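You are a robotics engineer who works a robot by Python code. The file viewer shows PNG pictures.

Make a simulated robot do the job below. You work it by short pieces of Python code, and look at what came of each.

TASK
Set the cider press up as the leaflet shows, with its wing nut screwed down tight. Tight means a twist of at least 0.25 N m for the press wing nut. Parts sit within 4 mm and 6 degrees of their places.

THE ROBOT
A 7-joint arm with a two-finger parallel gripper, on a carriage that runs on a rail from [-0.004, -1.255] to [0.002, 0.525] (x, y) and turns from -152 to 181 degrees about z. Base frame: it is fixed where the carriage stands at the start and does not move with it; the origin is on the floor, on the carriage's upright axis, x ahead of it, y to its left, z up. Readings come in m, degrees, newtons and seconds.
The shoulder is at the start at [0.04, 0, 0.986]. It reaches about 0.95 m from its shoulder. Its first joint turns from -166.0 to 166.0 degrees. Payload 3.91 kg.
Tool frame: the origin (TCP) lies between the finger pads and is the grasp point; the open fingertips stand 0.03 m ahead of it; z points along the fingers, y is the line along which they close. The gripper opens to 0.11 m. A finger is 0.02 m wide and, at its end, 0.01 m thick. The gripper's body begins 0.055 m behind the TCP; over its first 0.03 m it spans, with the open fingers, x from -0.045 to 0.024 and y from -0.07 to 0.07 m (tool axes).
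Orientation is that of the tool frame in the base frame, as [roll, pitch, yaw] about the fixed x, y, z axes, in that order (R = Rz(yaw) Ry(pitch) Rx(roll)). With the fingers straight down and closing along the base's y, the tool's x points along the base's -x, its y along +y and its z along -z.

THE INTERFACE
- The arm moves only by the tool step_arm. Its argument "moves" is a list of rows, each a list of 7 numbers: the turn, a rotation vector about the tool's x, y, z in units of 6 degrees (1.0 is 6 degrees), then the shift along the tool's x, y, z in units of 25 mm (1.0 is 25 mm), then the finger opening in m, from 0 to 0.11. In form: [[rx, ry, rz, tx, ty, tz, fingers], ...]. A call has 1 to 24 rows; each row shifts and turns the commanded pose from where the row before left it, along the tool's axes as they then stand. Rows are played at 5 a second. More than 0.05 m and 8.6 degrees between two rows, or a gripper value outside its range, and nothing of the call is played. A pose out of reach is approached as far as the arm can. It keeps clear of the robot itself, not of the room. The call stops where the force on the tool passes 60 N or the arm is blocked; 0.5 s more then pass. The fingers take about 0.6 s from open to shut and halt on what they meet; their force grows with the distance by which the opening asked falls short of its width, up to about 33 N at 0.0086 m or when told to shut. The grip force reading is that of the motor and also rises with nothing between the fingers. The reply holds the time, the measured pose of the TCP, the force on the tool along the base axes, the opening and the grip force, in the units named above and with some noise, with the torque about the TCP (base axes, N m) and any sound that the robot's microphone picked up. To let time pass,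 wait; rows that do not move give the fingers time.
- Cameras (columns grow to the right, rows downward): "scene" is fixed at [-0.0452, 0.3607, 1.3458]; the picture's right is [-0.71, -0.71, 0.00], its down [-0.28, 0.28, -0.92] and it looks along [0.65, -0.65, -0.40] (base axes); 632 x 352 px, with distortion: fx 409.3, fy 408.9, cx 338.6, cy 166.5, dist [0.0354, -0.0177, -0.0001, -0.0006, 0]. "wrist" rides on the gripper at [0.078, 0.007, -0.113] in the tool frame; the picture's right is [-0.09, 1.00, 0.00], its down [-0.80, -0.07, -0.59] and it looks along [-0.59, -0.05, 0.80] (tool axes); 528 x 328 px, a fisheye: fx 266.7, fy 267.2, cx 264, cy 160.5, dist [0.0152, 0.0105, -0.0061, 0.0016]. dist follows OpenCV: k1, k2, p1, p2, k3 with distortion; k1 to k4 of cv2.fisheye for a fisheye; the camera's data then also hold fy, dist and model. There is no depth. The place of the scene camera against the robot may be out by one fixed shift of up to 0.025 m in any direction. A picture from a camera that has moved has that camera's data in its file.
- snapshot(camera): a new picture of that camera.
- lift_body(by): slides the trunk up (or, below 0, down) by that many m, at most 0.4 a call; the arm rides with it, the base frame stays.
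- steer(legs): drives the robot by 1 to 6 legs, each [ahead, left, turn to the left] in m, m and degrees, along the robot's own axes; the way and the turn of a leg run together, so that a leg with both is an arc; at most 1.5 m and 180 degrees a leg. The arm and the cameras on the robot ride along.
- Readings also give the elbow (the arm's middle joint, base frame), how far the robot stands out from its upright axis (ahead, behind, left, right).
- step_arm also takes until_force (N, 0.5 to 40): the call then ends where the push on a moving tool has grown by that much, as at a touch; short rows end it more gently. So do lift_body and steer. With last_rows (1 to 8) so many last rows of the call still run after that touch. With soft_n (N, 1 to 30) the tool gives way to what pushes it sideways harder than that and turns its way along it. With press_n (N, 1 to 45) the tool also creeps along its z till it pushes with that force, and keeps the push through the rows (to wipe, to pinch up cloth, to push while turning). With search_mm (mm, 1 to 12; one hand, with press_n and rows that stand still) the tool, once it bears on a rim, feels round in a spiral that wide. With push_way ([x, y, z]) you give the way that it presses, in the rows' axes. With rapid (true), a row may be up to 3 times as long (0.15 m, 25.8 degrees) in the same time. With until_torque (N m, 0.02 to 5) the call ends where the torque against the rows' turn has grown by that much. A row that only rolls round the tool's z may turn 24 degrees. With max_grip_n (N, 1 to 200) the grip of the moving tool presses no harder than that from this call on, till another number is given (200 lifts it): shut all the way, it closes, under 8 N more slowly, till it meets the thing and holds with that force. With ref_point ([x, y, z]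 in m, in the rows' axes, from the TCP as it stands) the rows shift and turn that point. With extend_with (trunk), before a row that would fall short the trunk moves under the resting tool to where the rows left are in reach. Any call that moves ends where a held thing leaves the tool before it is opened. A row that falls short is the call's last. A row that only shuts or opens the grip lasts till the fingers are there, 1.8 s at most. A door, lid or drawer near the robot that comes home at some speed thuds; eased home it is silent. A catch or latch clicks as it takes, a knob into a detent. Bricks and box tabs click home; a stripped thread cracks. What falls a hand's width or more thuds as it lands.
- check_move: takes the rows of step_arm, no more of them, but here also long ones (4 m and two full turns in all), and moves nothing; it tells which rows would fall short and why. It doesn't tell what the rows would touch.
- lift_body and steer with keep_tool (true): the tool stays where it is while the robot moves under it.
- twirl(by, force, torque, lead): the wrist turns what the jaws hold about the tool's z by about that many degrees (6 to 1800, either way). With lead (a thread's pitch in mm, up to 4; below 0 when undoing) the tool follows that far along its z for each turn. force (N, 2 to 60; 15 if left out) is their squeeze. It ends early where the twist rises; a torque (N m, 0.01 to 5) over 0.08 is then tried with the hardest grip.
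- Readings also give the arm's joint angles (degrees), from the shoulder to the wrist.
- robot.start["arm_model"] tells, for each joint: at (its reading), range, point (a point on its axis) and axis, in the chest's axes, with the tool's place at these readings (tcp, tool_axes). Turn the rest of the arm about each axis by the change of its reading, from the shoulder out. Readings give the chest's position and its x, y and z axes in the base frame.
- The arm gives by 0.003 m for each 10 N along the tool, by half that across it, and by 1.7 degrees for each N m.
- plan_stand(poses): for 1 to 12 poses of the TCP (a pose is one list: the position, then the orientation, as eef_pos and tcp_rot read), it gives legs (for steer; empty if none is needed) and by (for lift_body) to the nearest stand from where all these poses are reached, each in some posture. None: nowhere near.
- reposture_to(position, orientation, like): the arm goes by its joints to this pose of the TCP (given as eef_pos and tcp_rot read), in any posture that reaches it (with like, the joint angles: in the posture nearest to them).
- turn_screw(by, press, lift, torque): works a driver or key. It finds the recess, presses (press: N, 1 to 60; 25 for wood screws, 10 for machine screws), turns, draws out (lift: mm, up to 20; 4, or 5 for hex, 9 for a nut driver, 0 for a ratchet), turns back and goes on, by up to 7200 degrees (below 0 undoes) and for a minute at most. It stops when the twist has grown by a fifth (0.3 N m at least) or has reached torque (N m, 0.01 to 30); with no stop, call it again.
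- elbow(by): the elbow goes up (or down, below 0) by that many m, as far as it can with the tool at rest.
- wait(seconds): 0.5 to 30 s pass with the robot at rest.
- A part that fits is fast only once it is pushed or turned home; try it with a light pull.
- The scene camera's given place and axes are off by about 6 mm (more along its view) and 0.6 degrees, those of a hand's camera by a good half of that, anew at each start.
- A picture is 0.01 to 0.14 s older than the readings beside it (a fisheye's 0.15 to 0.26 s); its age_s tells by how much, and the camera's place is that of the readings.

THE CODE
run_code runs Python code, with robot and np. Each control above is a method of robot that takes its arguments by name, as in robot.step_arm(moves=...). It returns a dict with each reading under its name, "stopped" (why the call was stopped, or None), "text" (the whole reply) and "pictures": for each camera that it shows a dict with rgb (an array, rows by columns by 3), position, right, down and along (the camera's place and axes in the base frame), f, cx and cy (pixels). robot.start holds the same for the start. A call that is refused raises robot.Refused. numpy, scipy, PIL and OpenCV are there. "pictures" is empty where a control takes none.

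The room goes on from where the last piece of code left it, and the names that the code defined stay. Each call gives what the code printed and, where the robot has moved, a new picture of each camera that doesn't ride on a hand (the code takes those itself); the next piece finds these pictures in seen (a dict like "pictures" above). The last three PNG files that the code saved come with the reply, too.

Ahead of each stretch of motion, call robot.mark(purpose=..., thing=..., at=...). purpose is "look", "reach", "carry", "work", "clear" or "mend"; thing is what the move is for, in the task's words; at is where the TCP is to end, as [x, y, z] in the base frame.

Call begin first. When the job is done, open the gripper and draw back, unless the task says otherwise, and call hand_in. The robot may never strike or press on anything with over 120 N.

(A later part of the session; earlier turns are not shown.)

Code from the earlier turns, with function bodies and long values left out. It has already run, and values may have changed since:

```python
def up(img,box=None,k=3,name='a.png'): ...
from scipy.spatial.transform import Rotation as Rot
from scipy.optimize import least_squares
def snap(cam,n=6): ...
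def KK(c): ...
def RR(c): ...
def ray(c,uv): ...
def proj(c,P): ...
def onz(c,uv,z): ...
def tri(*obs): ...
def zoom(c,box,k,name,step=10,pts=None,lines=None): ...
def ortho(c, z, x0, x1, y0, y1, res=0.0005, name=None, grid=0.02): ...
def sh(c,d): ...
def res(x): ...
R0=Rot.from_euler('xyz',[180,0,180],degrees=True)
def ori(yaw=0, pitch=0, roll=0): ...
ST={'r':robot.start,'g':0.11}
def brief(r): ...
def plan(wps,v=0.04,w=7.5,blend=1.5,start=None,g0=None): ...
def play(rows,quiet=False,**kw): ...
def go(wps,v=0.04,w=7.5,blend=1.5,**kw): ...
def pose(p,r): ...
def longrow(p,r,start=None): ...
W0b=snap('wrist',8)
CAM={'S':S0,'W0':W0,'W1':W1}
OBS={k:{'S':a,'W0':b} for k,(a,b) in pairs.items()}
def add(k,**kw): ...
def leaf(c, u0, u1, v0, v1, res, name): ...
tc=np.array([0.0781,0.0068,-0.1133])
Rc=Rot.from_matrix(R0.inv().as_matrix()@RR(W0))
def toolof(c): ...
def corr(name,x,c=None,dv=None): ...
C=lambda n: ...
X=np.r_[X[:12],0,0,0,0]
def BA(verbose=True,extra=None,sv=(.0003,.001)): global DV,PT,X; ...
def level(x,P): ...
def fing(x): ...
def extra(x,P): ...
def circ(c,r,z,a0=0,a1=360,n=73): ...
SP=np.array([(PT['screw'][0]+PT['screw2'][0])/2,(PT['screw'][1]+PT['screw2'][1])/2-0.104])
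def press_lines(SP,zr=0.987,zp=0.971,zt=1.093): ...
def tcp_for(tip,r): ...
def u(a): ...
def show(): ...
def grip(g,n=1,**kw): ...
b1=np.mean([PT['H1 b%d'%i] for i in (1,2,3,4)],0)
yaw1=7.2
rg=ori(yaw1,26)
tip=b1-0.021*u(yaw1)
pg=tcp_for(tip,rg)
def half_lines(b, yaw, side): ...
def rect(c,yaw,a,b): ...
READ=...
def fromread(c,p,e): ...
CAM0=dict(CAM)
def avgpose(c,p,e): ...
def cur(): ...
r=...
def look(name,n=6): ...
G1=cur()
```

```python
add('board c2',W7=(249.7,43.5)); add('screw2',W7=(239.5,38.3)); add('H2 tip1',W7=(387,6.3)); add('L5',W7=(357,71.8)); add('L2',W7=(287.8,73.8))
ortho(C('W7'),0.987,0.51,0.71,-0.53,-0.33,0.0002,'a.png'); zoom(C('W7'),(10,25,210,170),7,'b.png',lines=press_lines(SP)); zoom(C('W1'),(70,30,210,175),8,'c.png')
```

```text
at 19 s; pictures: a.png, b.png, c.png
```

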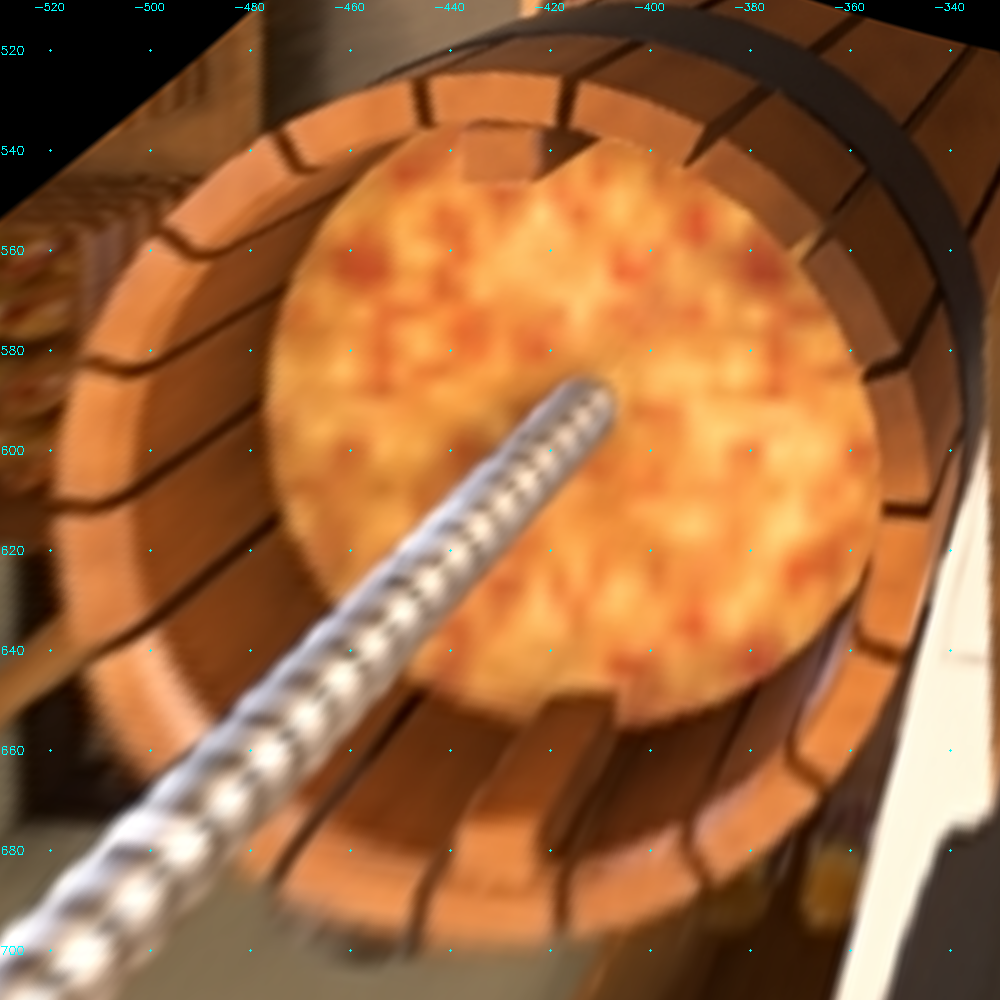

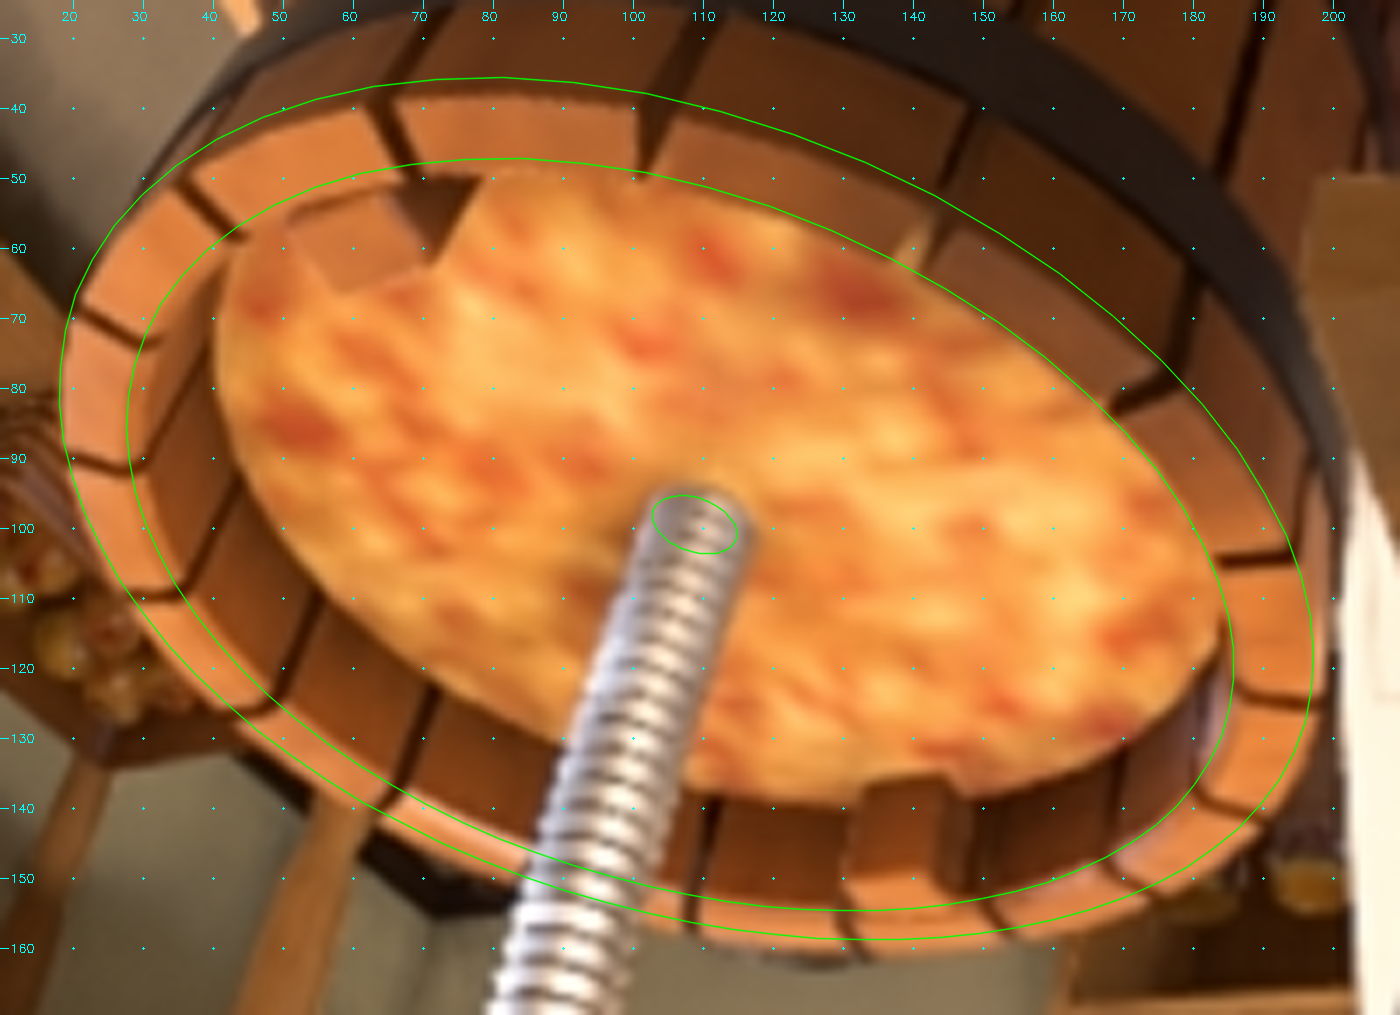

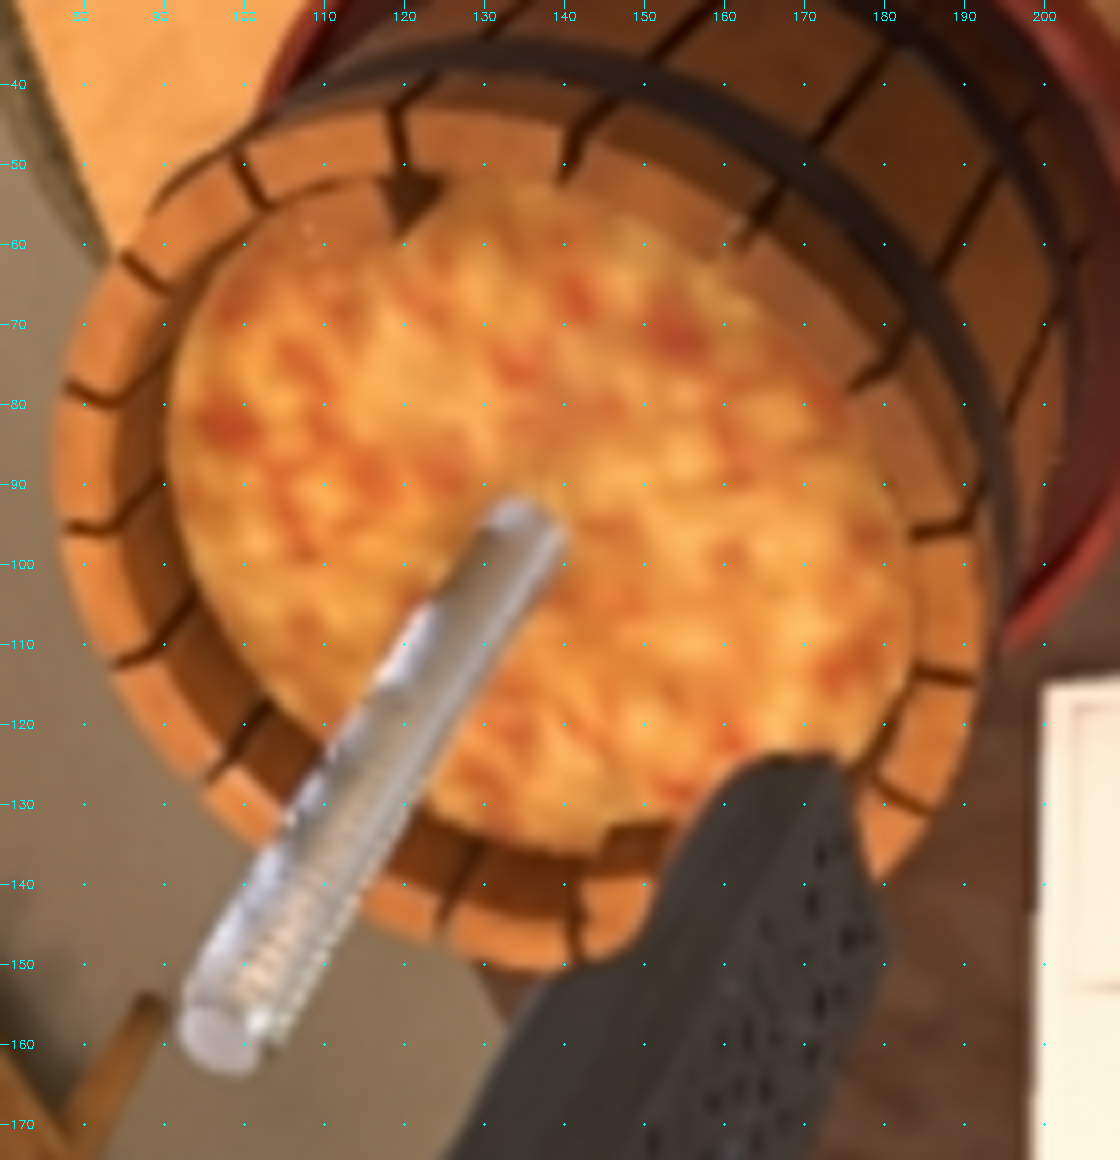

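```python
GP={90:((188.5,104.4),(187.2,95.8)),110:((172.5,81.5),(178,77)),130:((140,59),(163.5,58)),150:((103,45.3),(140.8,49)),170:((65.3,44.8),(119.3,47)),190:((38.3,54.2),(100.7,52)),210:((25.3,71),(87.2,63.7)),230:((24.2,91),(80.3,79)),250:((32.7,109.5),(80.5,95.6)),270:((46,126.7),(86,111.8)),290:((64.7,139.6),(96.6,125.8)),330:((108.6,155.5),(125,143.2)),350:((131.2,158.2),(141.3,147.8)),50:((185,140.8),(182.3,129.2)),70:((191.5,124.5),(187.5,114))}
for a,(p7,p1) in GP.items(): add('gap%d'%a,W7=p7,W1=p1)
add('pulp1',W7=(52.7,85.5),W1=(98.2,82.7)); add('pulp2',W7=(133,66.5),W1=(153.8,71.7)); add('pulp3',W7=(102.3,73.7),W1=(133.7,75.6))
def rimfit(P):
    ks=[k for k in P if k.startswith('gap')]; a=np.radians([int(k[3:]) for k in ks]); Q=np.array([P[k] for k in ks]); z=Q[:,0]+1j*Q[:,1]
    A=np.c_[np.ones(len(a)),np.exp(1j*a)]; s=np.linalg.lstsq(A,z,rcond=None)[0]; e=A@s-z
    return (s[0].real,s[0].imag,Q[:,2].mean(),abs(s[1]),np.degrees(np.angle(s[1]))),np.r_[e.real,e.imag,Q[:,2]-Q[:,2].mean()]/.0002
def extra(x,P): return np.r_[level(x,P),fing(x),rimfit(P)[1]]
BA(['H1','sp','board','pulp','screw'],extra,sv=(.0005,.0015)); print(fing(X),rimfit(PT)[0])
```

```text
X [-0.018  -0.0074 -0.0049 -0.0065 -0.0032 -0.0011 -0.0004 -0.0025 -0.0037 -0.0024  0.0062 -0.0043 -0.0007 -0.0045 -0.0025 -0.0001] 
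sd [0.0031 0.0033 0.0033 0.0026 0.0026 0.0017 0.0003 0.001  0.0021 0.0025 0.003  0.0015 0.0029 0.0023 0.0028 0.0022] rms 0.9693996683778737
S [-0. -0. -0.  0.  0. -0.]
W0 [ 0.3  0.2  0.1 -0.6  1.1  0.3]
W1 [-0.1 -0.2 -0.1  2.1  0.5  0.7]
W2 [-0.2 -0.1  0.1 -0.1 -0.2 -0.8]
W3 [ 1.6  0.2  0.5 -2.2 -0.4 -0.1]
W4 [ 0.1  0.4 -0.2 -0.7  1.5  1.3]
W5 [-0.6 -0.4 -0.1  0.3 -0.3 -0.4]
W7 [-0.5  0.  -0.3  0.6 -1.4 -1.5]
board corner [ 0.5007 -0.3116  0.7756] sd [1.8 0.8 1.6] {'S': 0.4, 'W0': 0.3}
screw [ 0.5153 -0.3255  0.7781] sd [1.7 0.8 1.6] {'S': 0.1, 'W0': 0.1}
H1 tip [ 0.6035 -0.2427  0.7714] sd [1.7 0.4 1.5] {'S': 0.3, 'W0': 0.6, 'W1': 0.2, 'W4': 0.2, 'W5': 0.3}
board c2 [ 0.7196 -0.3107  0.7756] sd [2.  0.6 1.6] {'S': 0.5, 'W1': 0.0, 'W4': 0.2, 'W7': 0.4}
screw2 [ 0.7047 -0.3255  0.7781] sd [1.9 0.6 1.6] {'S': 0.3, 'W1': 0.1, 'W4': 0.2, 'W7': 0.1}
sp top [ 0.6113 -0.4314  1.092 ] sd [2.  2.2 2. ] {'S': 0.5, 'W1': 0.2}
sp base [ 0.6073 -0.4293  0.9701] sd [1.7 1.3 1.9] {'S': 0.2, 'W1': 0.1}
H1 tip2 [ 0.7475 -0.2247  0.7713] sd [2.1 0.5 1.5] {'W4': 0.2, 'W1': 0.4, 'W5': 0.1}
H1 b1 [ 0.6279 -0.2186  0.7917] sd [1.7 0.4 1.5] {'W4': 0.2, 'W1': 0.6, 'S': 0.4, 'W5': 0.2}
H1 b2 [ 0.6252 -0.1993  0.7917] sd [1.7 0.4 1.5] {'W4': 0.2, 'W1': 0.5, 'S': 0.3, 'W5': 0.1}
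H1 b3 [ 0.714  -0.1877  0.7916] sd [1.9 0.5 1.5] {'W4': 0.3, 'W1': 0.3, 'S': 0.6}
H1 b4 [ 0.7168 -0.2077  0.7916] sd [1.9 0.5 1.5] {'W4': 0.0, 'S': 0.1}
pulp1 [ 0.577  -0.4804  0.9691] sd [1.7 1.8 2. ] {'W7': 0.0, 'W1': 0.1}
pulp2 [ 0.5782 -0.3899  0.9685] sd [1.7 1.1 2. ] {'W7': 0.3, 'W1': 0.6}
pulp3 [ 0.5779 -0.42    0.9695] sd [1.7 1.4 2. ] {'W7': 0.2, 'W1': 0.4}
[-0.0602 -0.7413] (np.float64(0.6075532899403332), np.float64(-0.42779352448671637), np.float64(0.9902944620966386), np.float64(0.07998323317734507), np.float64(-0.0045785322212177565))
at 19 s; pictures: none, as the robot has not moved
```

```python
for k in OBS:
    if k.startswith('gap'): print(k,{n:(proj(C(n),PT[k])[0]-uv).round(1) for n,uv in OBS[k].items()})
go([((0.575,-0.375,1.055),ori(0.1,26)),((0.575,-0.384,1.043),ori(0.1,26))],v=0.022); show()
c=look('W8'); zoom(c,(60,0,360,210),5,'a.png')
ortho(c,0.989,0.51,0.71,-0.53,-0.33,0.0002,'b.png'); CAM['S8']=snap('scene'); zoom(C('S8'),(325,80,415,160),12,'c.png');
```

```text
gap90 {'W7': array([ 0., -0.]), 'W1': array([-0.9, -0.4])}
gap110 {'W7': array([-0.5, -0.2]), 'W1': array([-0.5, -0.3])}
gap130 {'W7': array([0.5, 0. ]), 'W1': array([-2.5,  2.1])}
gap150 {'W7': array([-0.3,  0.2]), 'W1': array([0.1, 0.6])}
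gap170 {'W7': array([ 0.4, -0.1]), 'W1': array([-0.1,  0.1])}
gap190 {'W7': array([0.8, 0.2]), 'W1': array([-0.1, -0.1])}
gap210 {'W7': array([0.3, 0.3]), 'W1': array([ 0.1, -0.5])}
gap230 {'W7': array([-0.3, -0.1]), 'W1': array([ 0.3, -0.4])}
gap250 {'W7': array([-1.1,  0. ]), 'W1': array([-0.1, -0.3])}
gap270 {'W7': array([-0.4, -0.5]), 'W1': array([-0.2, -0.1])}
gap290 {'W7': array([-0.3, -0.1]), 'W1': array([-0.5,  0.2])}
gap330 {'W7': array([-0. ,  0.2]), 'W1': array([0.5, 1.5])}
gap350 {'W7': array([0.2, 0.2]), 'W1': array([0.8, 0.2])}
gap50 {'W7': array([ 0.4, -0.3]), 'W1': array([ 0.3, -0.1])}
gap70 {'W7': array([0.4, 0.2]), 'W1': array([ 0.1, -0.4])}
t 21.1 pos [0.5752, -0.3852, 1.0429] rot [-179.7, 26.0, -179.9] F [0.1, 0.1, -0.9] M [-0.01, 0.01, -0.04] w 0.0194 gf 33.1 q [39.2, 22.4, 21.9, 106.5, 1.2, 28.1, -21.9] stop None
tcp [ 0.5759 -0.3853  1.0428] yaw,pitch,roll [ 0.11 25.92 -0.29]
at 21 s; pictures: scene, a.png, b.png, c.png
```

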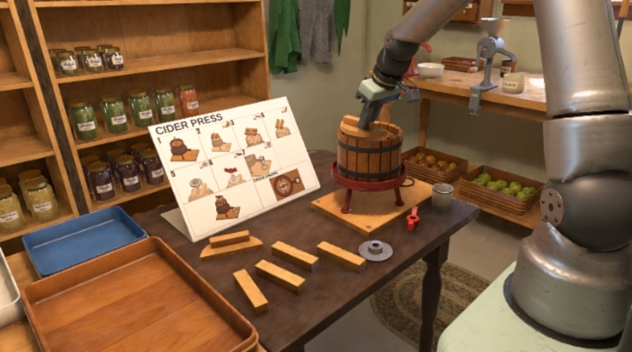

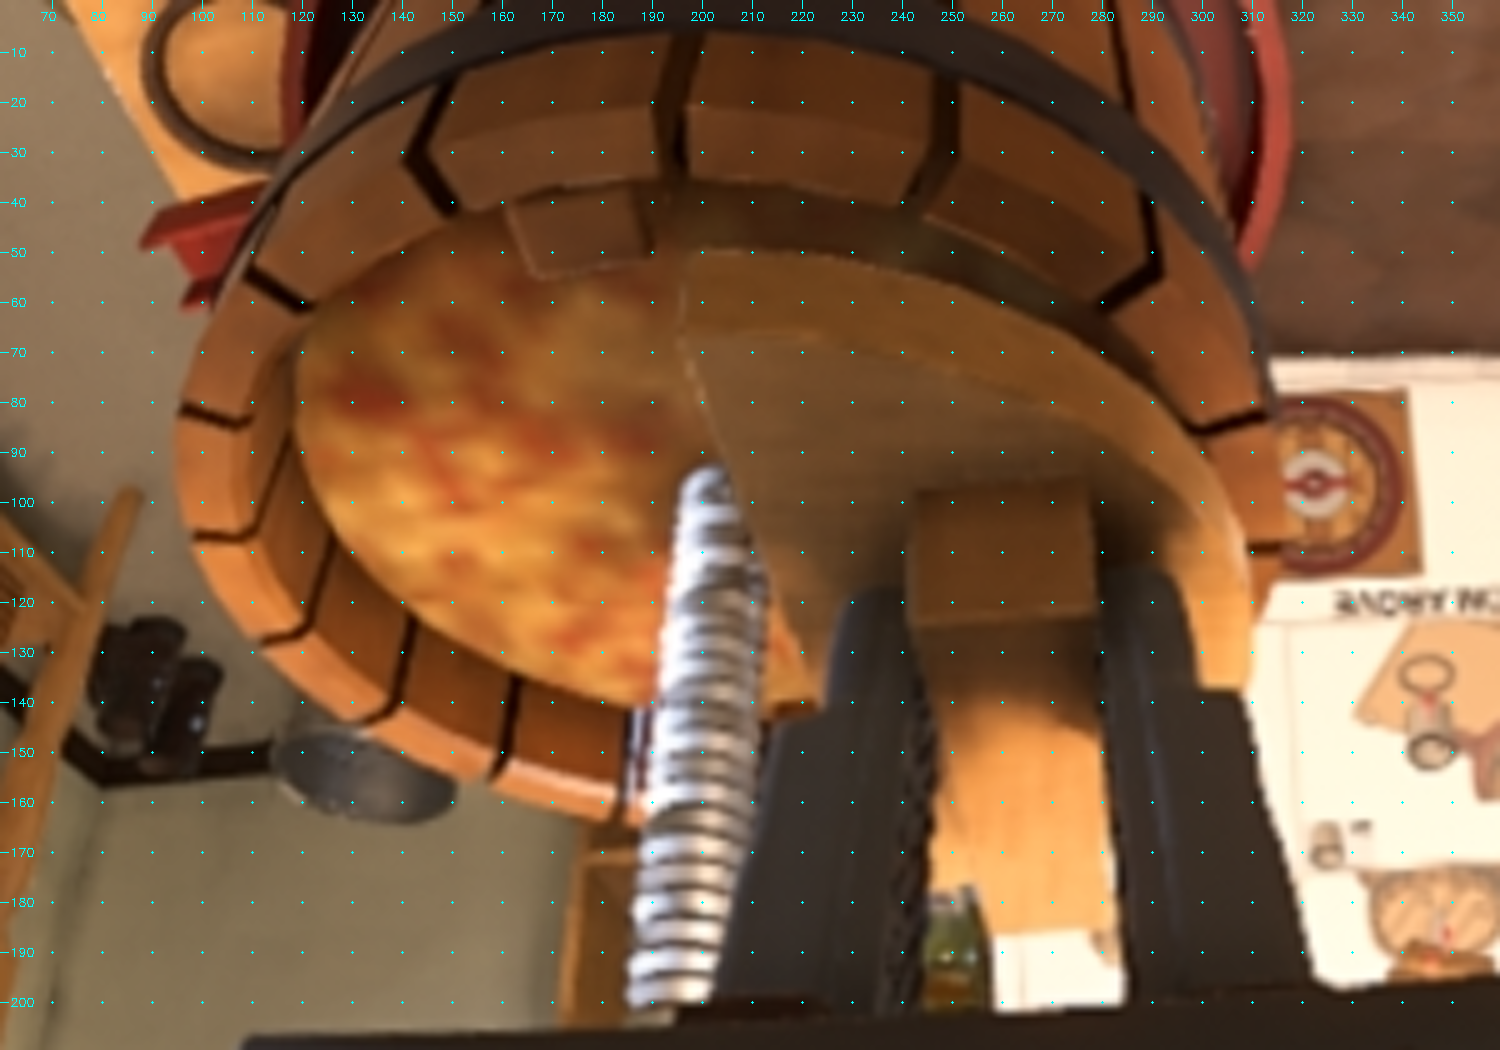

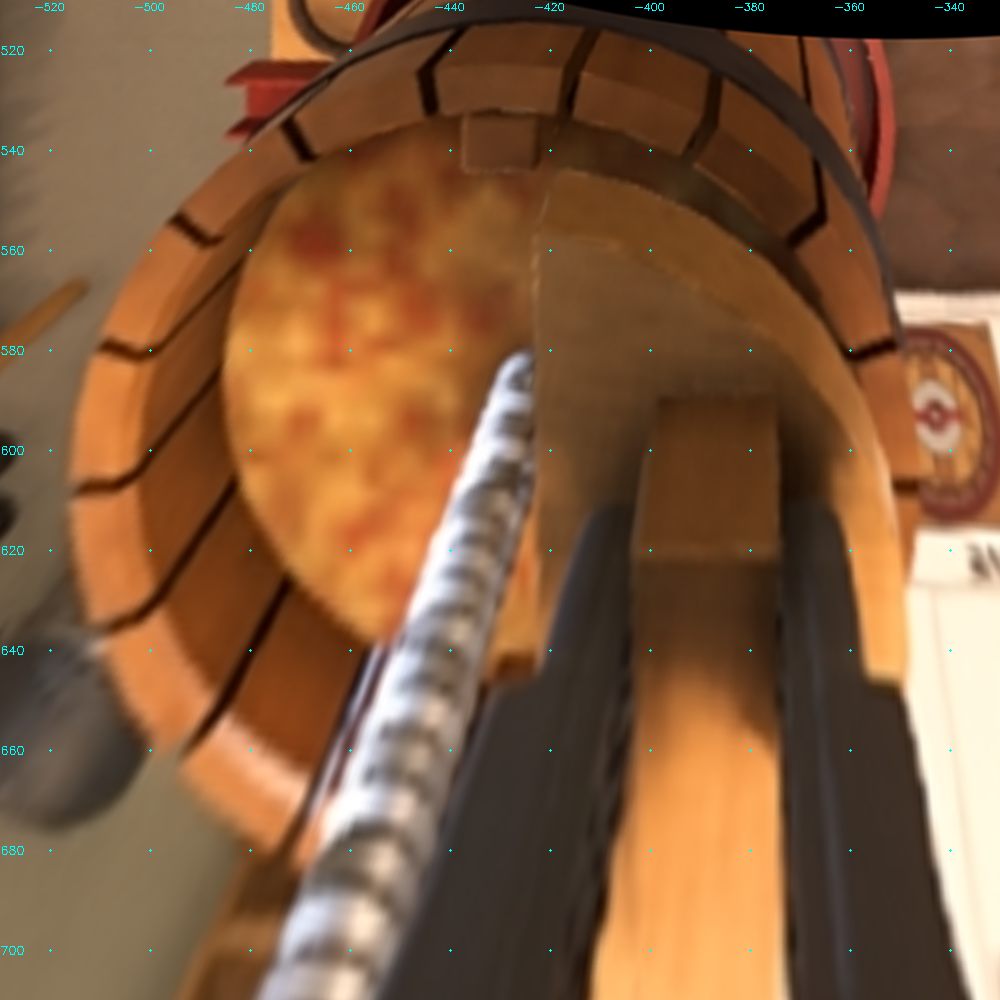

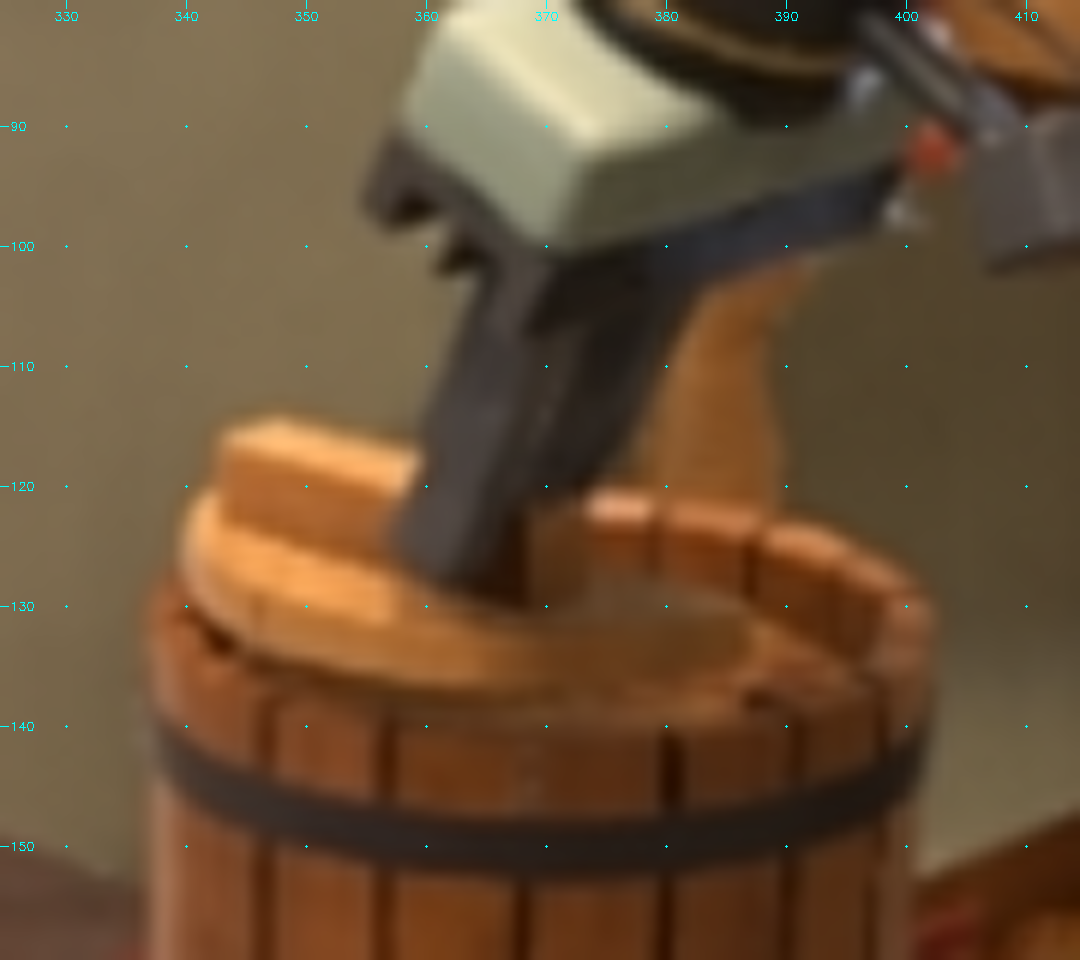

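```python
for a,p in {90:(312.5,109.3),110:(306,84),130:(286,57.2),150:(245.3,35.5),170:(194.3,28),190:(146,36.5),210:(115,57.6),230:(101.8,82.8),250:(104.3,107),270:(116.2,127),290:(134.3,143),330:(183.5,160.5)}.items(): add('gap%d'%a,W8=p)
del OBS['gap130']['W1']; del OBS['gap330']['W1']
add('pulp1',W8=(132.5,77.5)); add('L2',W8=(341,77)); add('L3',W8=(344.3,114)); add('L4',W8=(322.5,95.8))
add('rib1',W8=(167.3,55.5),W7=(58.3,66.6)); add('rib2',W8=(189.5,52),W7=(71.3,62.5))
BA(['H1 b','sp','board','pulp','screw','rib'],extra,sv=(.0005,.0015)); print(fing(X),np.array(rimfit(PT)[0]))
def fitpose(c,model,uv,x0,fix=None):
    model=np.array(model);uv=np.array(uv)
    def f(x):
        e=((proj(c,x[:3]+Rot.from_euler('z',x[3],degrees=True).apply(model))-uv)/.3).ravel()
        return np.r_[e,[(x[i]-v)/s for i,(v,s) in (fix or {}).items()]]
    s=least_squares(f,x0,x_scale=[1e-3,1e-3,1e-3,1]); print('fit',s.x,'res px',(s.fun*.3).round(1)); return s.x
HM=[(-.0723,-.0308,-.02),(-.045,-.01,0),(-.045,.01,0),(.045,-.01,0),(.045,.01,0)]
HU=[(195.5,66.3),(241,124.8),(278.2,122),(258.3,186.3),(282.3,185)]
b1=np.mean([PT['H1 b%d'%i] for i in (1,2,3,4)],0); print(b1)
x6=fitpose(C('W6'),HM,HU,np.r_[b1,7]); x8=fitpose(C('W8'),HM,HU,[.609,-.385,1.028,0])
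p,r=cur(); print('by kinematics',p+(r*G1[1].inv()).apply(b1-G1[0]))
```

```text
X [-0.0188 -0.0077 -0.0052 -0.0062 -0.0032 -0.0012 -0.0004 -0.0028 -0.0048 -0.0021  0.0064 -0.0049 -0.0007 -0.0038 -0.0022 -0.0012] 
sd [0.003  0.0032 0.0033 0.0026 0.0026 0.0017 0.0003 0.001  0.0019 0.0024 0.0029 0.0014 0.0029 0.002  0.0028 0.0022] rms 0.8646968890053051
S [ 0.  0. -0. -0. -0. -0.]
W0 [0.1 0.1 0.  0.1 0.9 0.1]
W1 [-0.1 -0.2  0.2  3.4  0.1  0.4]
W2 [-0.2 -0.2  0.3 -0.2 -0.2 -0.9]
W3 [ 1.6  0.1  0.4 -2.  -0.5 -0.2]
W4 [ 0.1  0.3 -0.2 -0.4  1.5  1.5]
W5 [-0.6 -0.5 -0.1  0.4 -0.4 -0.4]
W7 [-0.4 -0.4 -0.6  1.4 -1.2 -0.4]
W8 [ 0.1  0.8 -0.  -3.1  0.5 -0.3]
board corner [ 0.4999 -0.3117  0.7758] sd [1.7 0.8 1.6] {'S': 0.4, 'W0': 0.4}
screw [ 0.5145 -0.3256  0.7784] sd [1.7 0.8 1.5] {'S': 0.1, 'W0': 0.1}
board c2 [ 0.7187 -0.3109  0.7758] sd [1.9 0.5 1.6] {'S': 0.5, 'W1': 0.0, 'W4': 0.3, 'W7': 0.5}
screw2 [ 0.7037 -0.3257  0.7784] sd [1.8 0.6 1.5] {'S': 0.3, 'W1': 0.1, 'W4': 0.1, 'W7': 0.1}
sp top [ 0.6114 -0.4324  1.0919] sd [2.  2.1 2. ] {'S': 0.5, 'W1': 0.2}
sp base [ 0.6068 -0.4299  0.97  ] sd [1.7 1.3 1.9] {'S': 0.2, 'W1': 0.1}
H1 b1 [ 0.6269 -0.2187  0.7919] sd [1.6 0.4 1.4] {'W4': 0.2, 'W1': 0.5, 'S': 0.4, 'W5': 0.2}
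H1 b2 [ 0.6242 -0.1994  0.7919] sd [1.6 0.4 1.4] {'W4': 0.2, 'W1': 0.5, 'S': 0.3, 'W5': 0.1}
H1 b3 [ 0.713  -0.1878  0.7919] sd [1.8 0.5 1.4] {'W4': 0.3, 'W1': 0.3, 'S': 0.6}
H1 b4 [ 0.7159 -0.2078  0.7918] sd [1.8 0.5 1.4] {'W4': 0.0, 'S': 0.1}
pulp1 [ 0.5777 -0.4836  0.9662] sd [1.6 1.  1.6] {'W7': 0.6, 'W1': 0.1, 'W8': 0.5}
pulp2 [ 0.5782 -0.3909  0.9672] sd [1.7 1.  1.9] {'W7': 0.3, 'W1': 0.6}
pulp3 [ 0.578  -0.4213  0.9681] sd [1.7 1.2 1.9] {'W7': 0.3, 'W1': 0.5}
rib1 [ 0.5459 -0.4376  0.987 ] sd [1.5 0.8 1.5] {'W8': 0.3, 'W7': 0.4}
rib2 [ 0.5457 -0.4233  0.9872] sd [1.5 0.7 1.5] {'W8': 0.3, 'W7': 0.4}
[-0.0622 -0.4424] [ 0.6084 -0.4298  0.9885  0.0808  0.0474]
[ 0.67   -0.2035  0.7919]
fit [ 0.6722 -0.203   0.7912  7.8846] res px [-0.8  0.6  0.7 -0.2  0.5 -0.2 -0.2 -0.1 -0.4 -0.3]
fit [ 0.6123 -0.3842  1.0277  0.6052] res px [-0.8  0.5  0.6 -0.2  0.5 -0.1 -0.2 -0.1 -0.3 -0.3]
by kinematics [ 0.6097 -0.3852  1.0279]
at 21 s; pictures: none, as the robot has not moved
```

```python
p,r=cur(); t=p+[-0.0023,-0.0048,0]; rr=ori(-0.1,26)
r=go([(t+[0,0,-0.005],rr),(t+[0,0,-0.034],rr)],v=0.004,blend=0.7,until_force=4); show()
c=look('W9'); zoom(c,(60,0,360,210),5,'a.png');
```

```text
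t 23.6 pos [0.5727, -0.3891, 1.0166] rot [179.9, 26.2, -180.0] F [-0.3, -0.6, -0.5] M [-0.11, 0.07, 0.03] w 0.0194 gf 33.2 q [39.8, 24.6, 21.9, 108.4, 1.5, 24.0, -23.2] stop stopped in row 10: the force on the tool changed by as much as was asked; the commanded pose now lies on the row's line, as far along as the tool got
tcp [ 0.573  -0.3888  1.0157] yaw,pitch,roll [-0.   26.2   0.08]
at 24 s; pictures: scene, a.png
```

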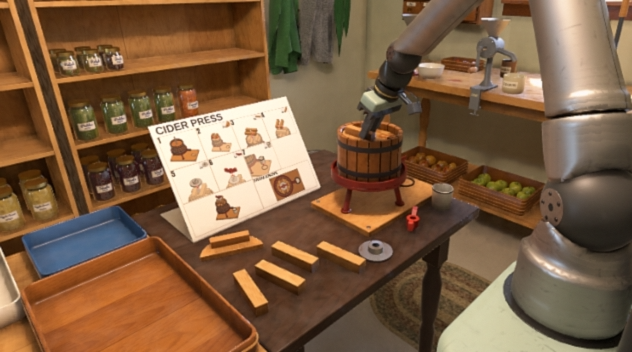

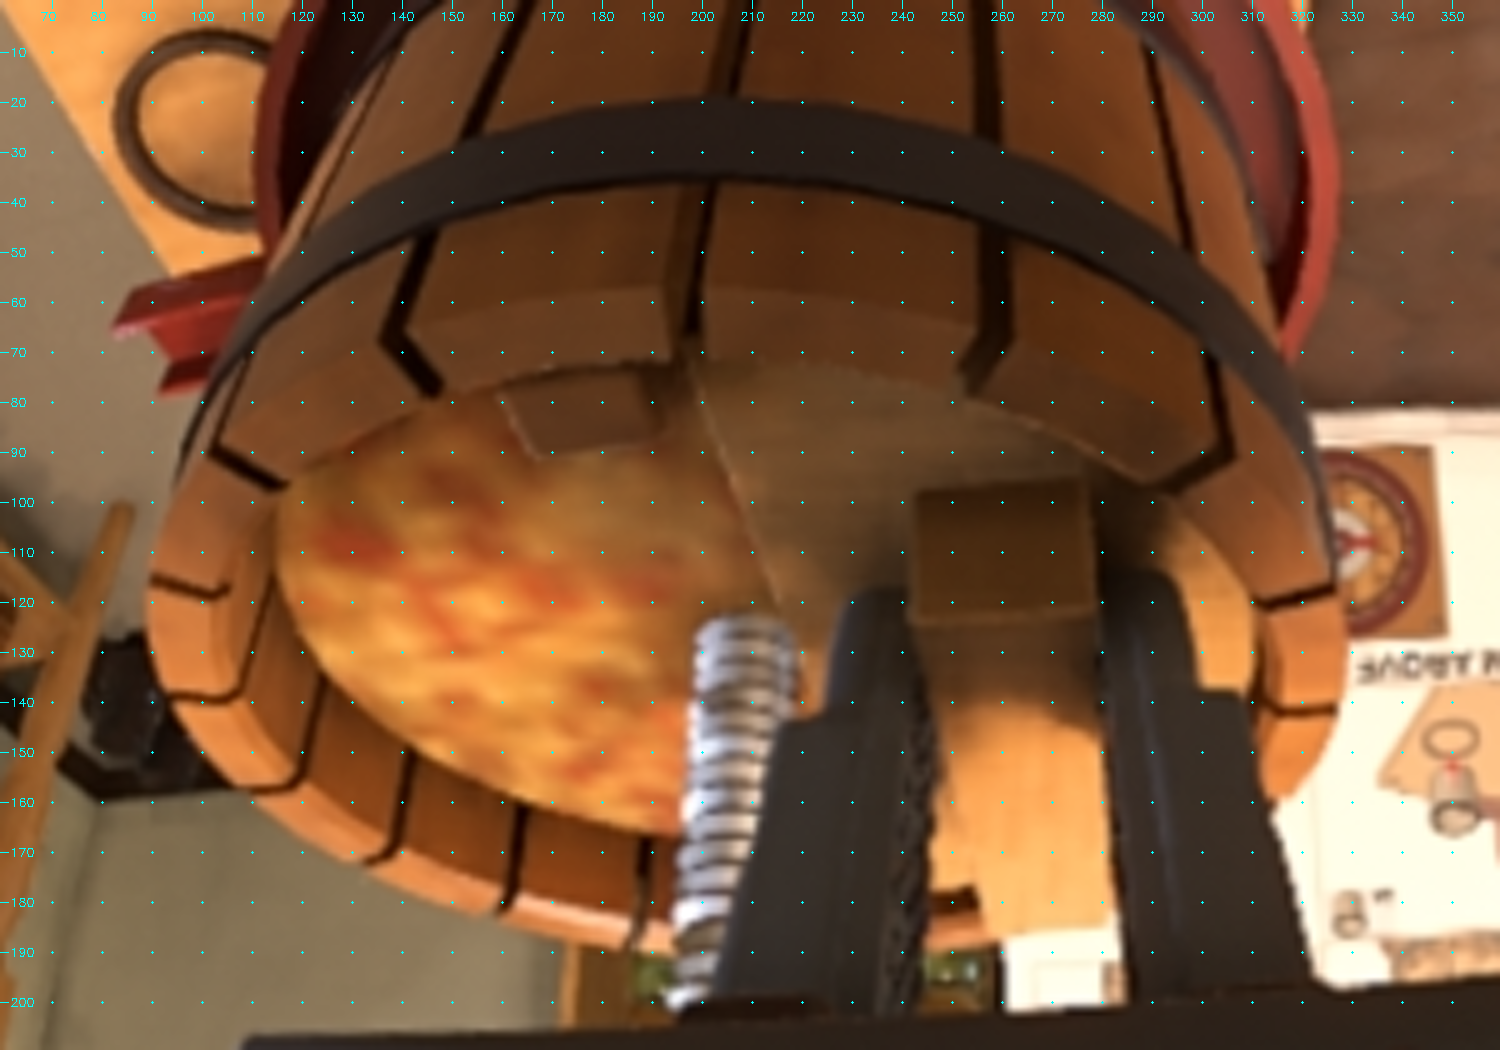

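```python
p,r=cur()
robot.mark(purpose='clear',thing='first half board of the press',at=list(map(float,p+r.apply([0,0,-0.04]))))
go([(p+[0,0,-0.001],r,0)],blend=0.3); grip(0.028)
b2=np.mean([PT['H2 b%d'%i] for i in (1,2,3,4)],0); d=PT['H2 tip2']-PT['H2 tip1']; yaw2=np.degrees(np.arctan2(d[1],d[0])); print(b2,yaw2)
rg=ori(yaw2,26); tip=b2-0.021*u(yaw2); tip[2]=0.779; pg=tcp_for(tip,rg)
robot.mark(purpose='reach',thing='second half board of the press',at=list(map(float,pg)))
go([(p+r.apply([0,0,-0.042]),r,0.028,0.018),((0.59,-0.25,1.045),ori(20,26),0.035),(pg+[0,0,0.045],rg,0.045)],v=0.035); show()
c=look('W10'); zoom(c,(150,0,390,170),6,'a.png',lines=half_lines(b2,yaw2,-1)); zoom(c,(0,0,528,220),3,'b.png',step=20);
```

```text
t 23.9 pos [0.5726, -0.3892, 1.0166] rot [-179.9, 26.4, 180.0] F [1.7, 0.4, 2.3] M [-0.05, 0.07, -0.02] w 0.0194 gf 33.1 q [39.9, 24.6, 21.9, 108.4, 1.5, 24.0, -23.3] stop None
t 24.9 pos [0.5725, -0.3894, 1.0165] rot [-180.0, 26.2, -179.9] F [-0.4, 0.1, -0.3] M [-0.04, 0.05, 0.0] w 0.0281 gf 0.0 q [39.9, 24.6, 21.9, 108.4, 1.5, 24.1, -23.3] stop None
[ 0.7074 -0.0443  0.7918] 66.84573987663481
t 28.6 pos [0.6941, -0.0747, 0.8502] rot [179.9, 26.0, -113.4] F [-0.4, -0.5, -0.3] M [0.0, -0.01, 0.0] w 0.044 gf 0.0 q [16.8, 62.1, 36.8, 78.0, -14.0, 35.3, -56.8] stop None
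tcp [ 0.6946 -0.0757  0.8506] yaw,pitch,roll [66.58 25.96  0.11]
at 29 s; pictures: scene, a.png, b.png
```

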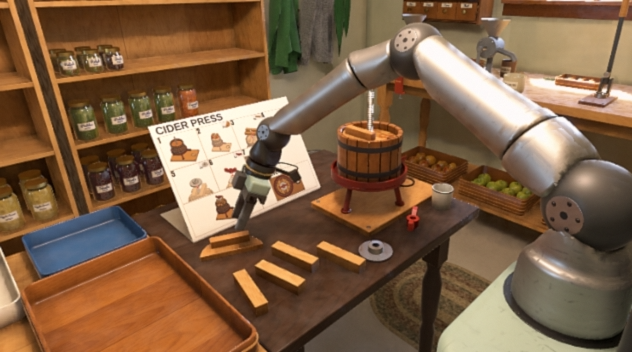

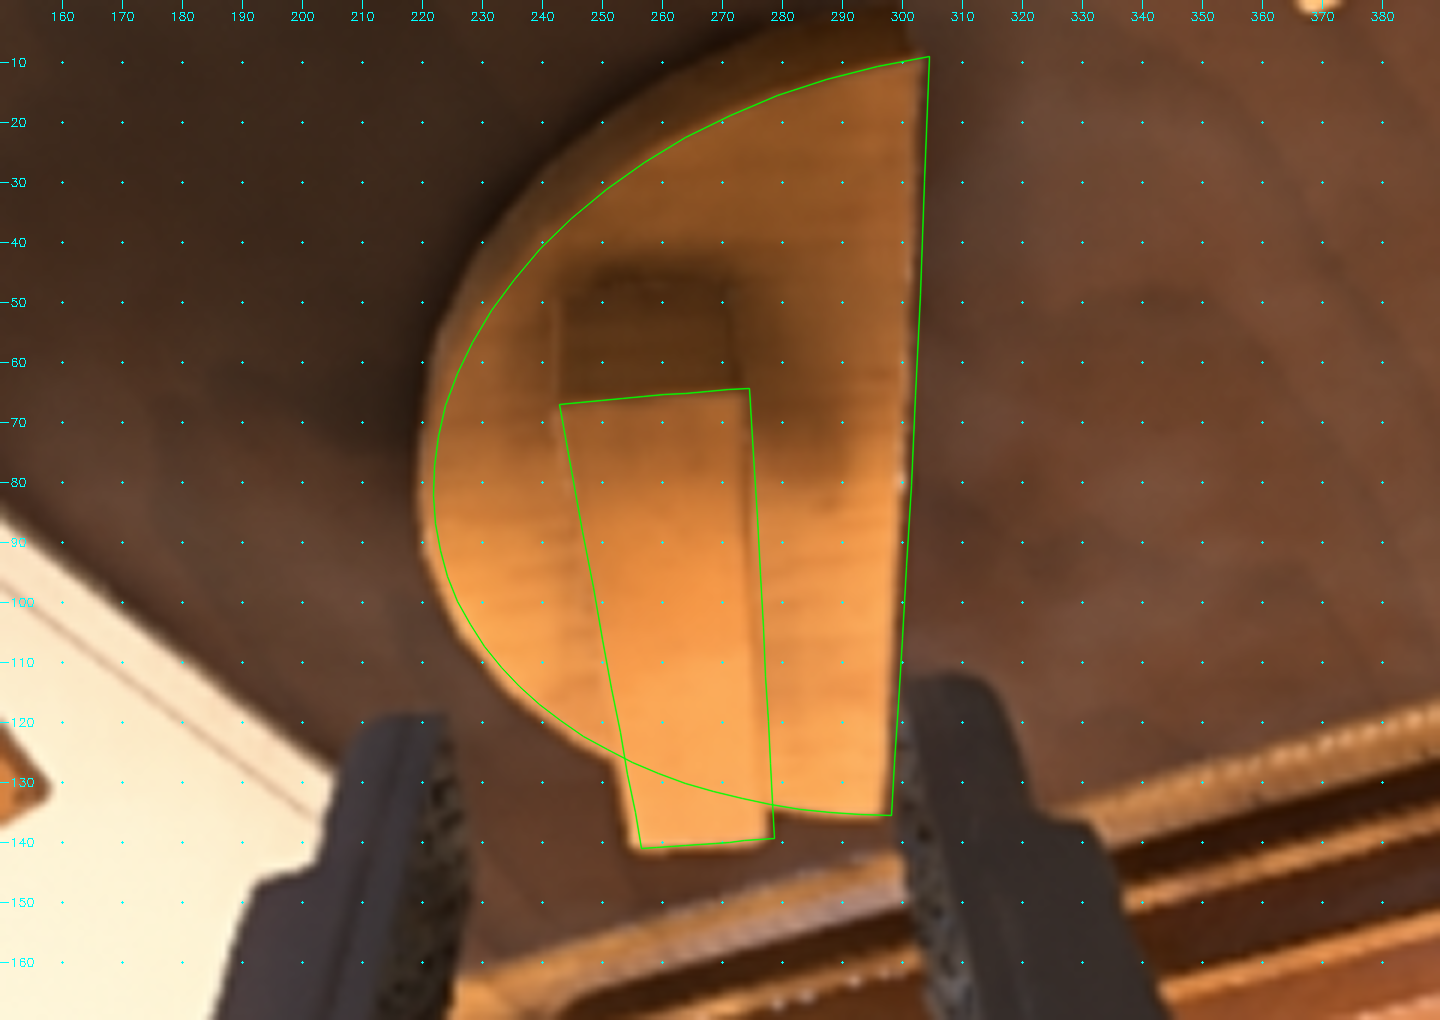

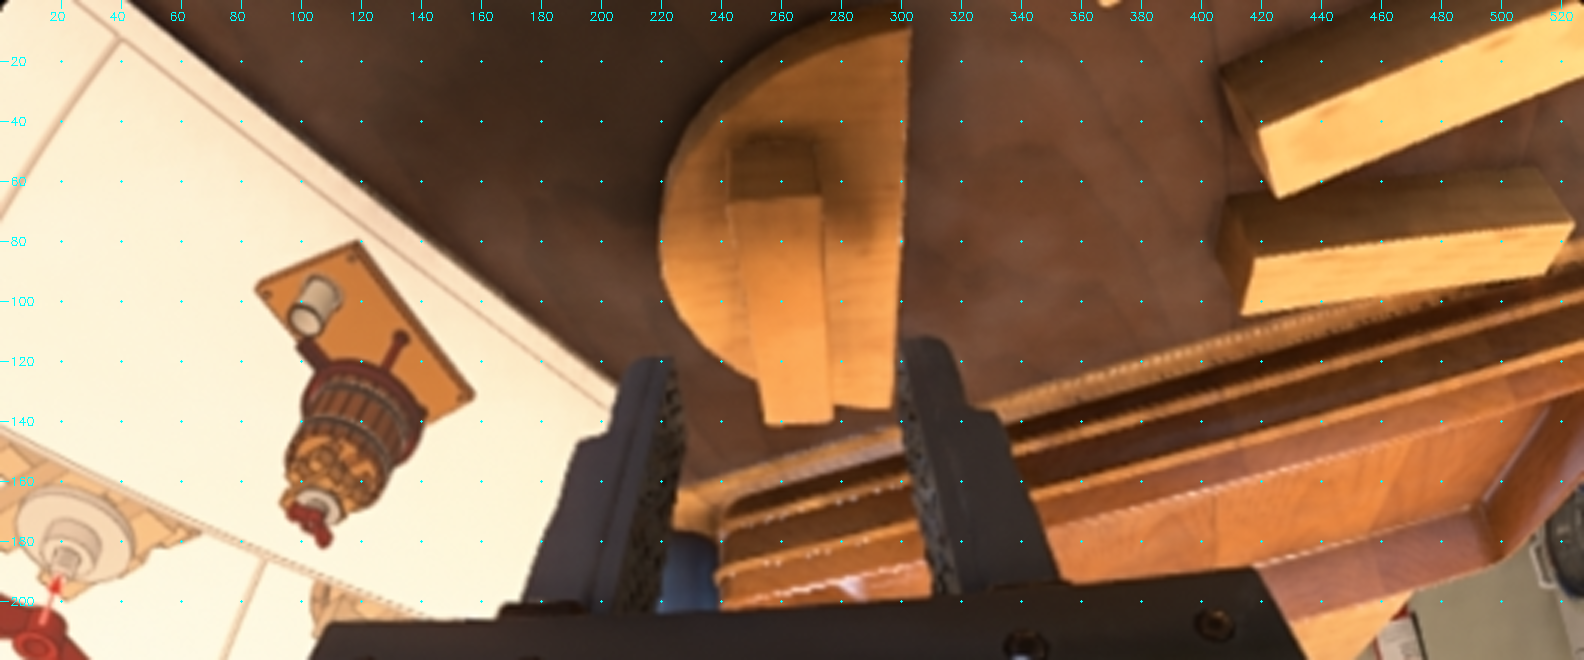

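```python
add('H2 tip1',W10=(303.2,9.3)); add('H2 tip2',W10=(296.8,136)); add('H2 b1',W10=(273.3,64.7)); add('H2 b2',W10=(242,67.3)); add('H2 b3',W10=(254.7,141.6)); add('H2 b4',W10=(277.4,140.3))
add('C c4',W10=(419,42.5)); add('C c3',W10=(425.7,66)); add('D c4',W10=(417.7,85.7)); add('D c3',W10=(413.3,105)); add('D c2',W10=(524.3,73.5)); add('L5',W10=(119,79.5))
BA(['H2','sp','board','screw'],extra,sv=(.0005,.0015)); print(fing(X),np.array(rimfit(PT)[0]))
b2=np.mean([PT['H2 b%d'%i] for i in (1,2,3,4)],0)
rg=ori(yaw2,26); tip=b2-0.021*u(yaw2); tip[2]=0.779; pg=tcp_for(tip,rg); print(b2,pg)
go([(pg,rg,0.034)],v=0.015); r=grip(0); G2=show()
assert 0.017<r['gripper_width']<0.022
SP=np.array(rimfit(PT)[0][:2]); off2=(ori(0,26)*G2[1].inv()).apply(b2-G2[0]); print(off2)
t=np.r_[SP+[0,-0.0405],1.028]-off2
robot.mark(purpose='carry',thing='second half board of the press',at=list(map(float,t-[0,0,0.027])))
go([(G2[0]+[0,0,0.04],G2[1],0,0.025),((0.61,-0.21,1.10),ori(15,26)),((0.578,-0.32,1.158),ori(0,26)),((t[0],t[1]-0.008,1.158),ori(0,26),0,0.03),((t[0],t[1]-0.008,1.125),None,0,0.015),(t+[0,-0.002,0],None,0,0.022)],v=0.038); show()
c=look('W11'); zoom(c,(170,0,470,210),5,'a.png');
```

```text
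X [-0.0184 -0.0073 -0.0043 -0.0069 -0.0031 -0.0009 -0.0005 -0.003  -0.0042 -0.0023  0.0077 -0.0039 -0.0007 -0.0039 -0.0015 -0.0018] 
sd [0.0028 0.0027 0.0031 0.0024 0.0023 0.0016 0.0003 0.0009 0.0009 0.0022 0.0028 0.0012 0.0029 0.0018 0.0027 0.0022] rms 0.8753774180139131
S [ 0.  0. -0.  0. -0. -0.]
W0 [ 0.1  0.1 -0.   0.3  0.7  0.1]
W1 [-0.1 -0.3  0.2  3.5  0.1  0. ]
W2 [-0.2 -0.2  0.3 -0.1 -0.4 -1. ]
W3 [ 1.7  0.1  0.6 -2.2 -0.5 -0.2]
W4 [ 0.   0.3 -0.2 -1.   1.4  1.1]
W5 [-0.5 -0.5  0.   0.2 -0.4 -0.5]
W7 [-0.4 -0.4 -0.6  1.6 -1.4 -0.5]
W8 [ 0.1  0.8 -0.  -2.9  0.3 -0.4]
W10 [ 0.1  0.  -0.3  0.5  0.7  1. ]
board corner [ 0.5004 -0.3117  0.7757] sd [1.  0.8 1.4] {'S': 0.4, 'W0': 0.4}
screw [ 0.515  -0.3256  0.7783] sd [1.  0.8 1.3] {'S': 0.1, 'W0': 0.1}
board c2 [ 0.7193 -0.3108  0.7757] sd [1.  0.5 1.4] {'S': 0.5, 'W1': 0.0, 'W4': 0.3, 'W7': 0.5}
screw2 [ 0.7043 -0.3256  0.7783] sd [1.  0.5 1.3] {'S': 0.3, 'W1': 0.1, 'W4': 0.1, 'W7': 0.1}
H2 tip1 [ 0.6515 -0.0987  0.7718] sd [0.6 0.5 1.2] {'S': 0.6, 'W1': 0.4, 'W4': 0.4, 'W7': 0.5, 'W10': 0.3}
H2 tip2 [0.7089 0.0346 0.7716] sd [0.8 0.8 1.2] {'S': 0.3, 'W1': 0.2, 'W4': 0.1, 'W10': 0.1}
sp top [ 0.611  -0.4316  1.0923] sd [1.8 2.  1.9] {'S': 0.5, 'W1': 0.2}
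sp base [ 0.607  -0.4295  0.9702] sd [1.2 1.2 1.8] {'S': 0.2, 'W1': 0.1}
H2 b1 [ 0.6813 -0.0818  0.7917] sd [0.7 0.5 1.2] {'W4': 0.4, 'W1': 0.3, 'S': 0.6, 'W10': 0.2}
H2 b2 [ 0.6994 -0.0892  0.7916] sd [0.7 0.5 1.2] {'W4': 0.4, 'S': 0.5, 'W10': 0.2}
H2 b3 [ 0.7363 -0.006   0.7916] sd [0.8 0.8 1.2] {'W4': 0.1, 'W1': 0.3, 'S': 0.2, 'W10': 0.4}
H2 b4 [0.7168 0.0008 0.7918] sd [0.8 0.8 1.2] {'W4': 0.4, 'S': 0.4, 'W10': 0.6}
[ 0.0094 -0.497 ] [ 0.6088 -0.4297  0.9882  0.0808  0.0241]
[ 0.7084 -0.0441  0.7917] [ 0.695  -0.0755  0.806 ]
t 29.9 pos [0.6951, -0.0746, 0.8046] rot [179.8, 26.0, -113.4] F [-0.4, -0.3, -0.2] M [0.0, -0.02, -0.03] w 0.0344 gf 0.0 q [15.9, 66.9, 35.5, 76.3, -14.9, 32.5, -57.9] stop None
t 30.5 pos [0.6948, -0.0751, 0.8065] rot [179.9, 26.0, -113.4] F [-0.5, 0.0, 1.7] M [-0.02, -0.05, -0.03] w 0.0194 gf 33.2 q [16.0, 66.8, 35.5, 76.5, -14.9, 32.3, -57.9] stop None
tcp [ 0.6956 -0.0752  0.8053] yaw,pitch,roll [66.57 25.96  0.12]
[ 0.0337  0.0005 -0.0135]
t 36.6 pos [0.5752, -0.4733, 1.0404] rot [179.9, 26.2, -179.8] F [0.1, 0.4, -0.4] M [0.01, 0.03, 0.03] w 0.0194 gf 32.6 q [44.7, 27.3, 18.3, 98.7, 8.9, 32.7, -37.0] stop None
tcp [ 0.5754 -0.4735  1.0408] yaw,pitch,roll [ 0.22 26.15  0.04]
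at 37 s; pictures: scene, a.png
```

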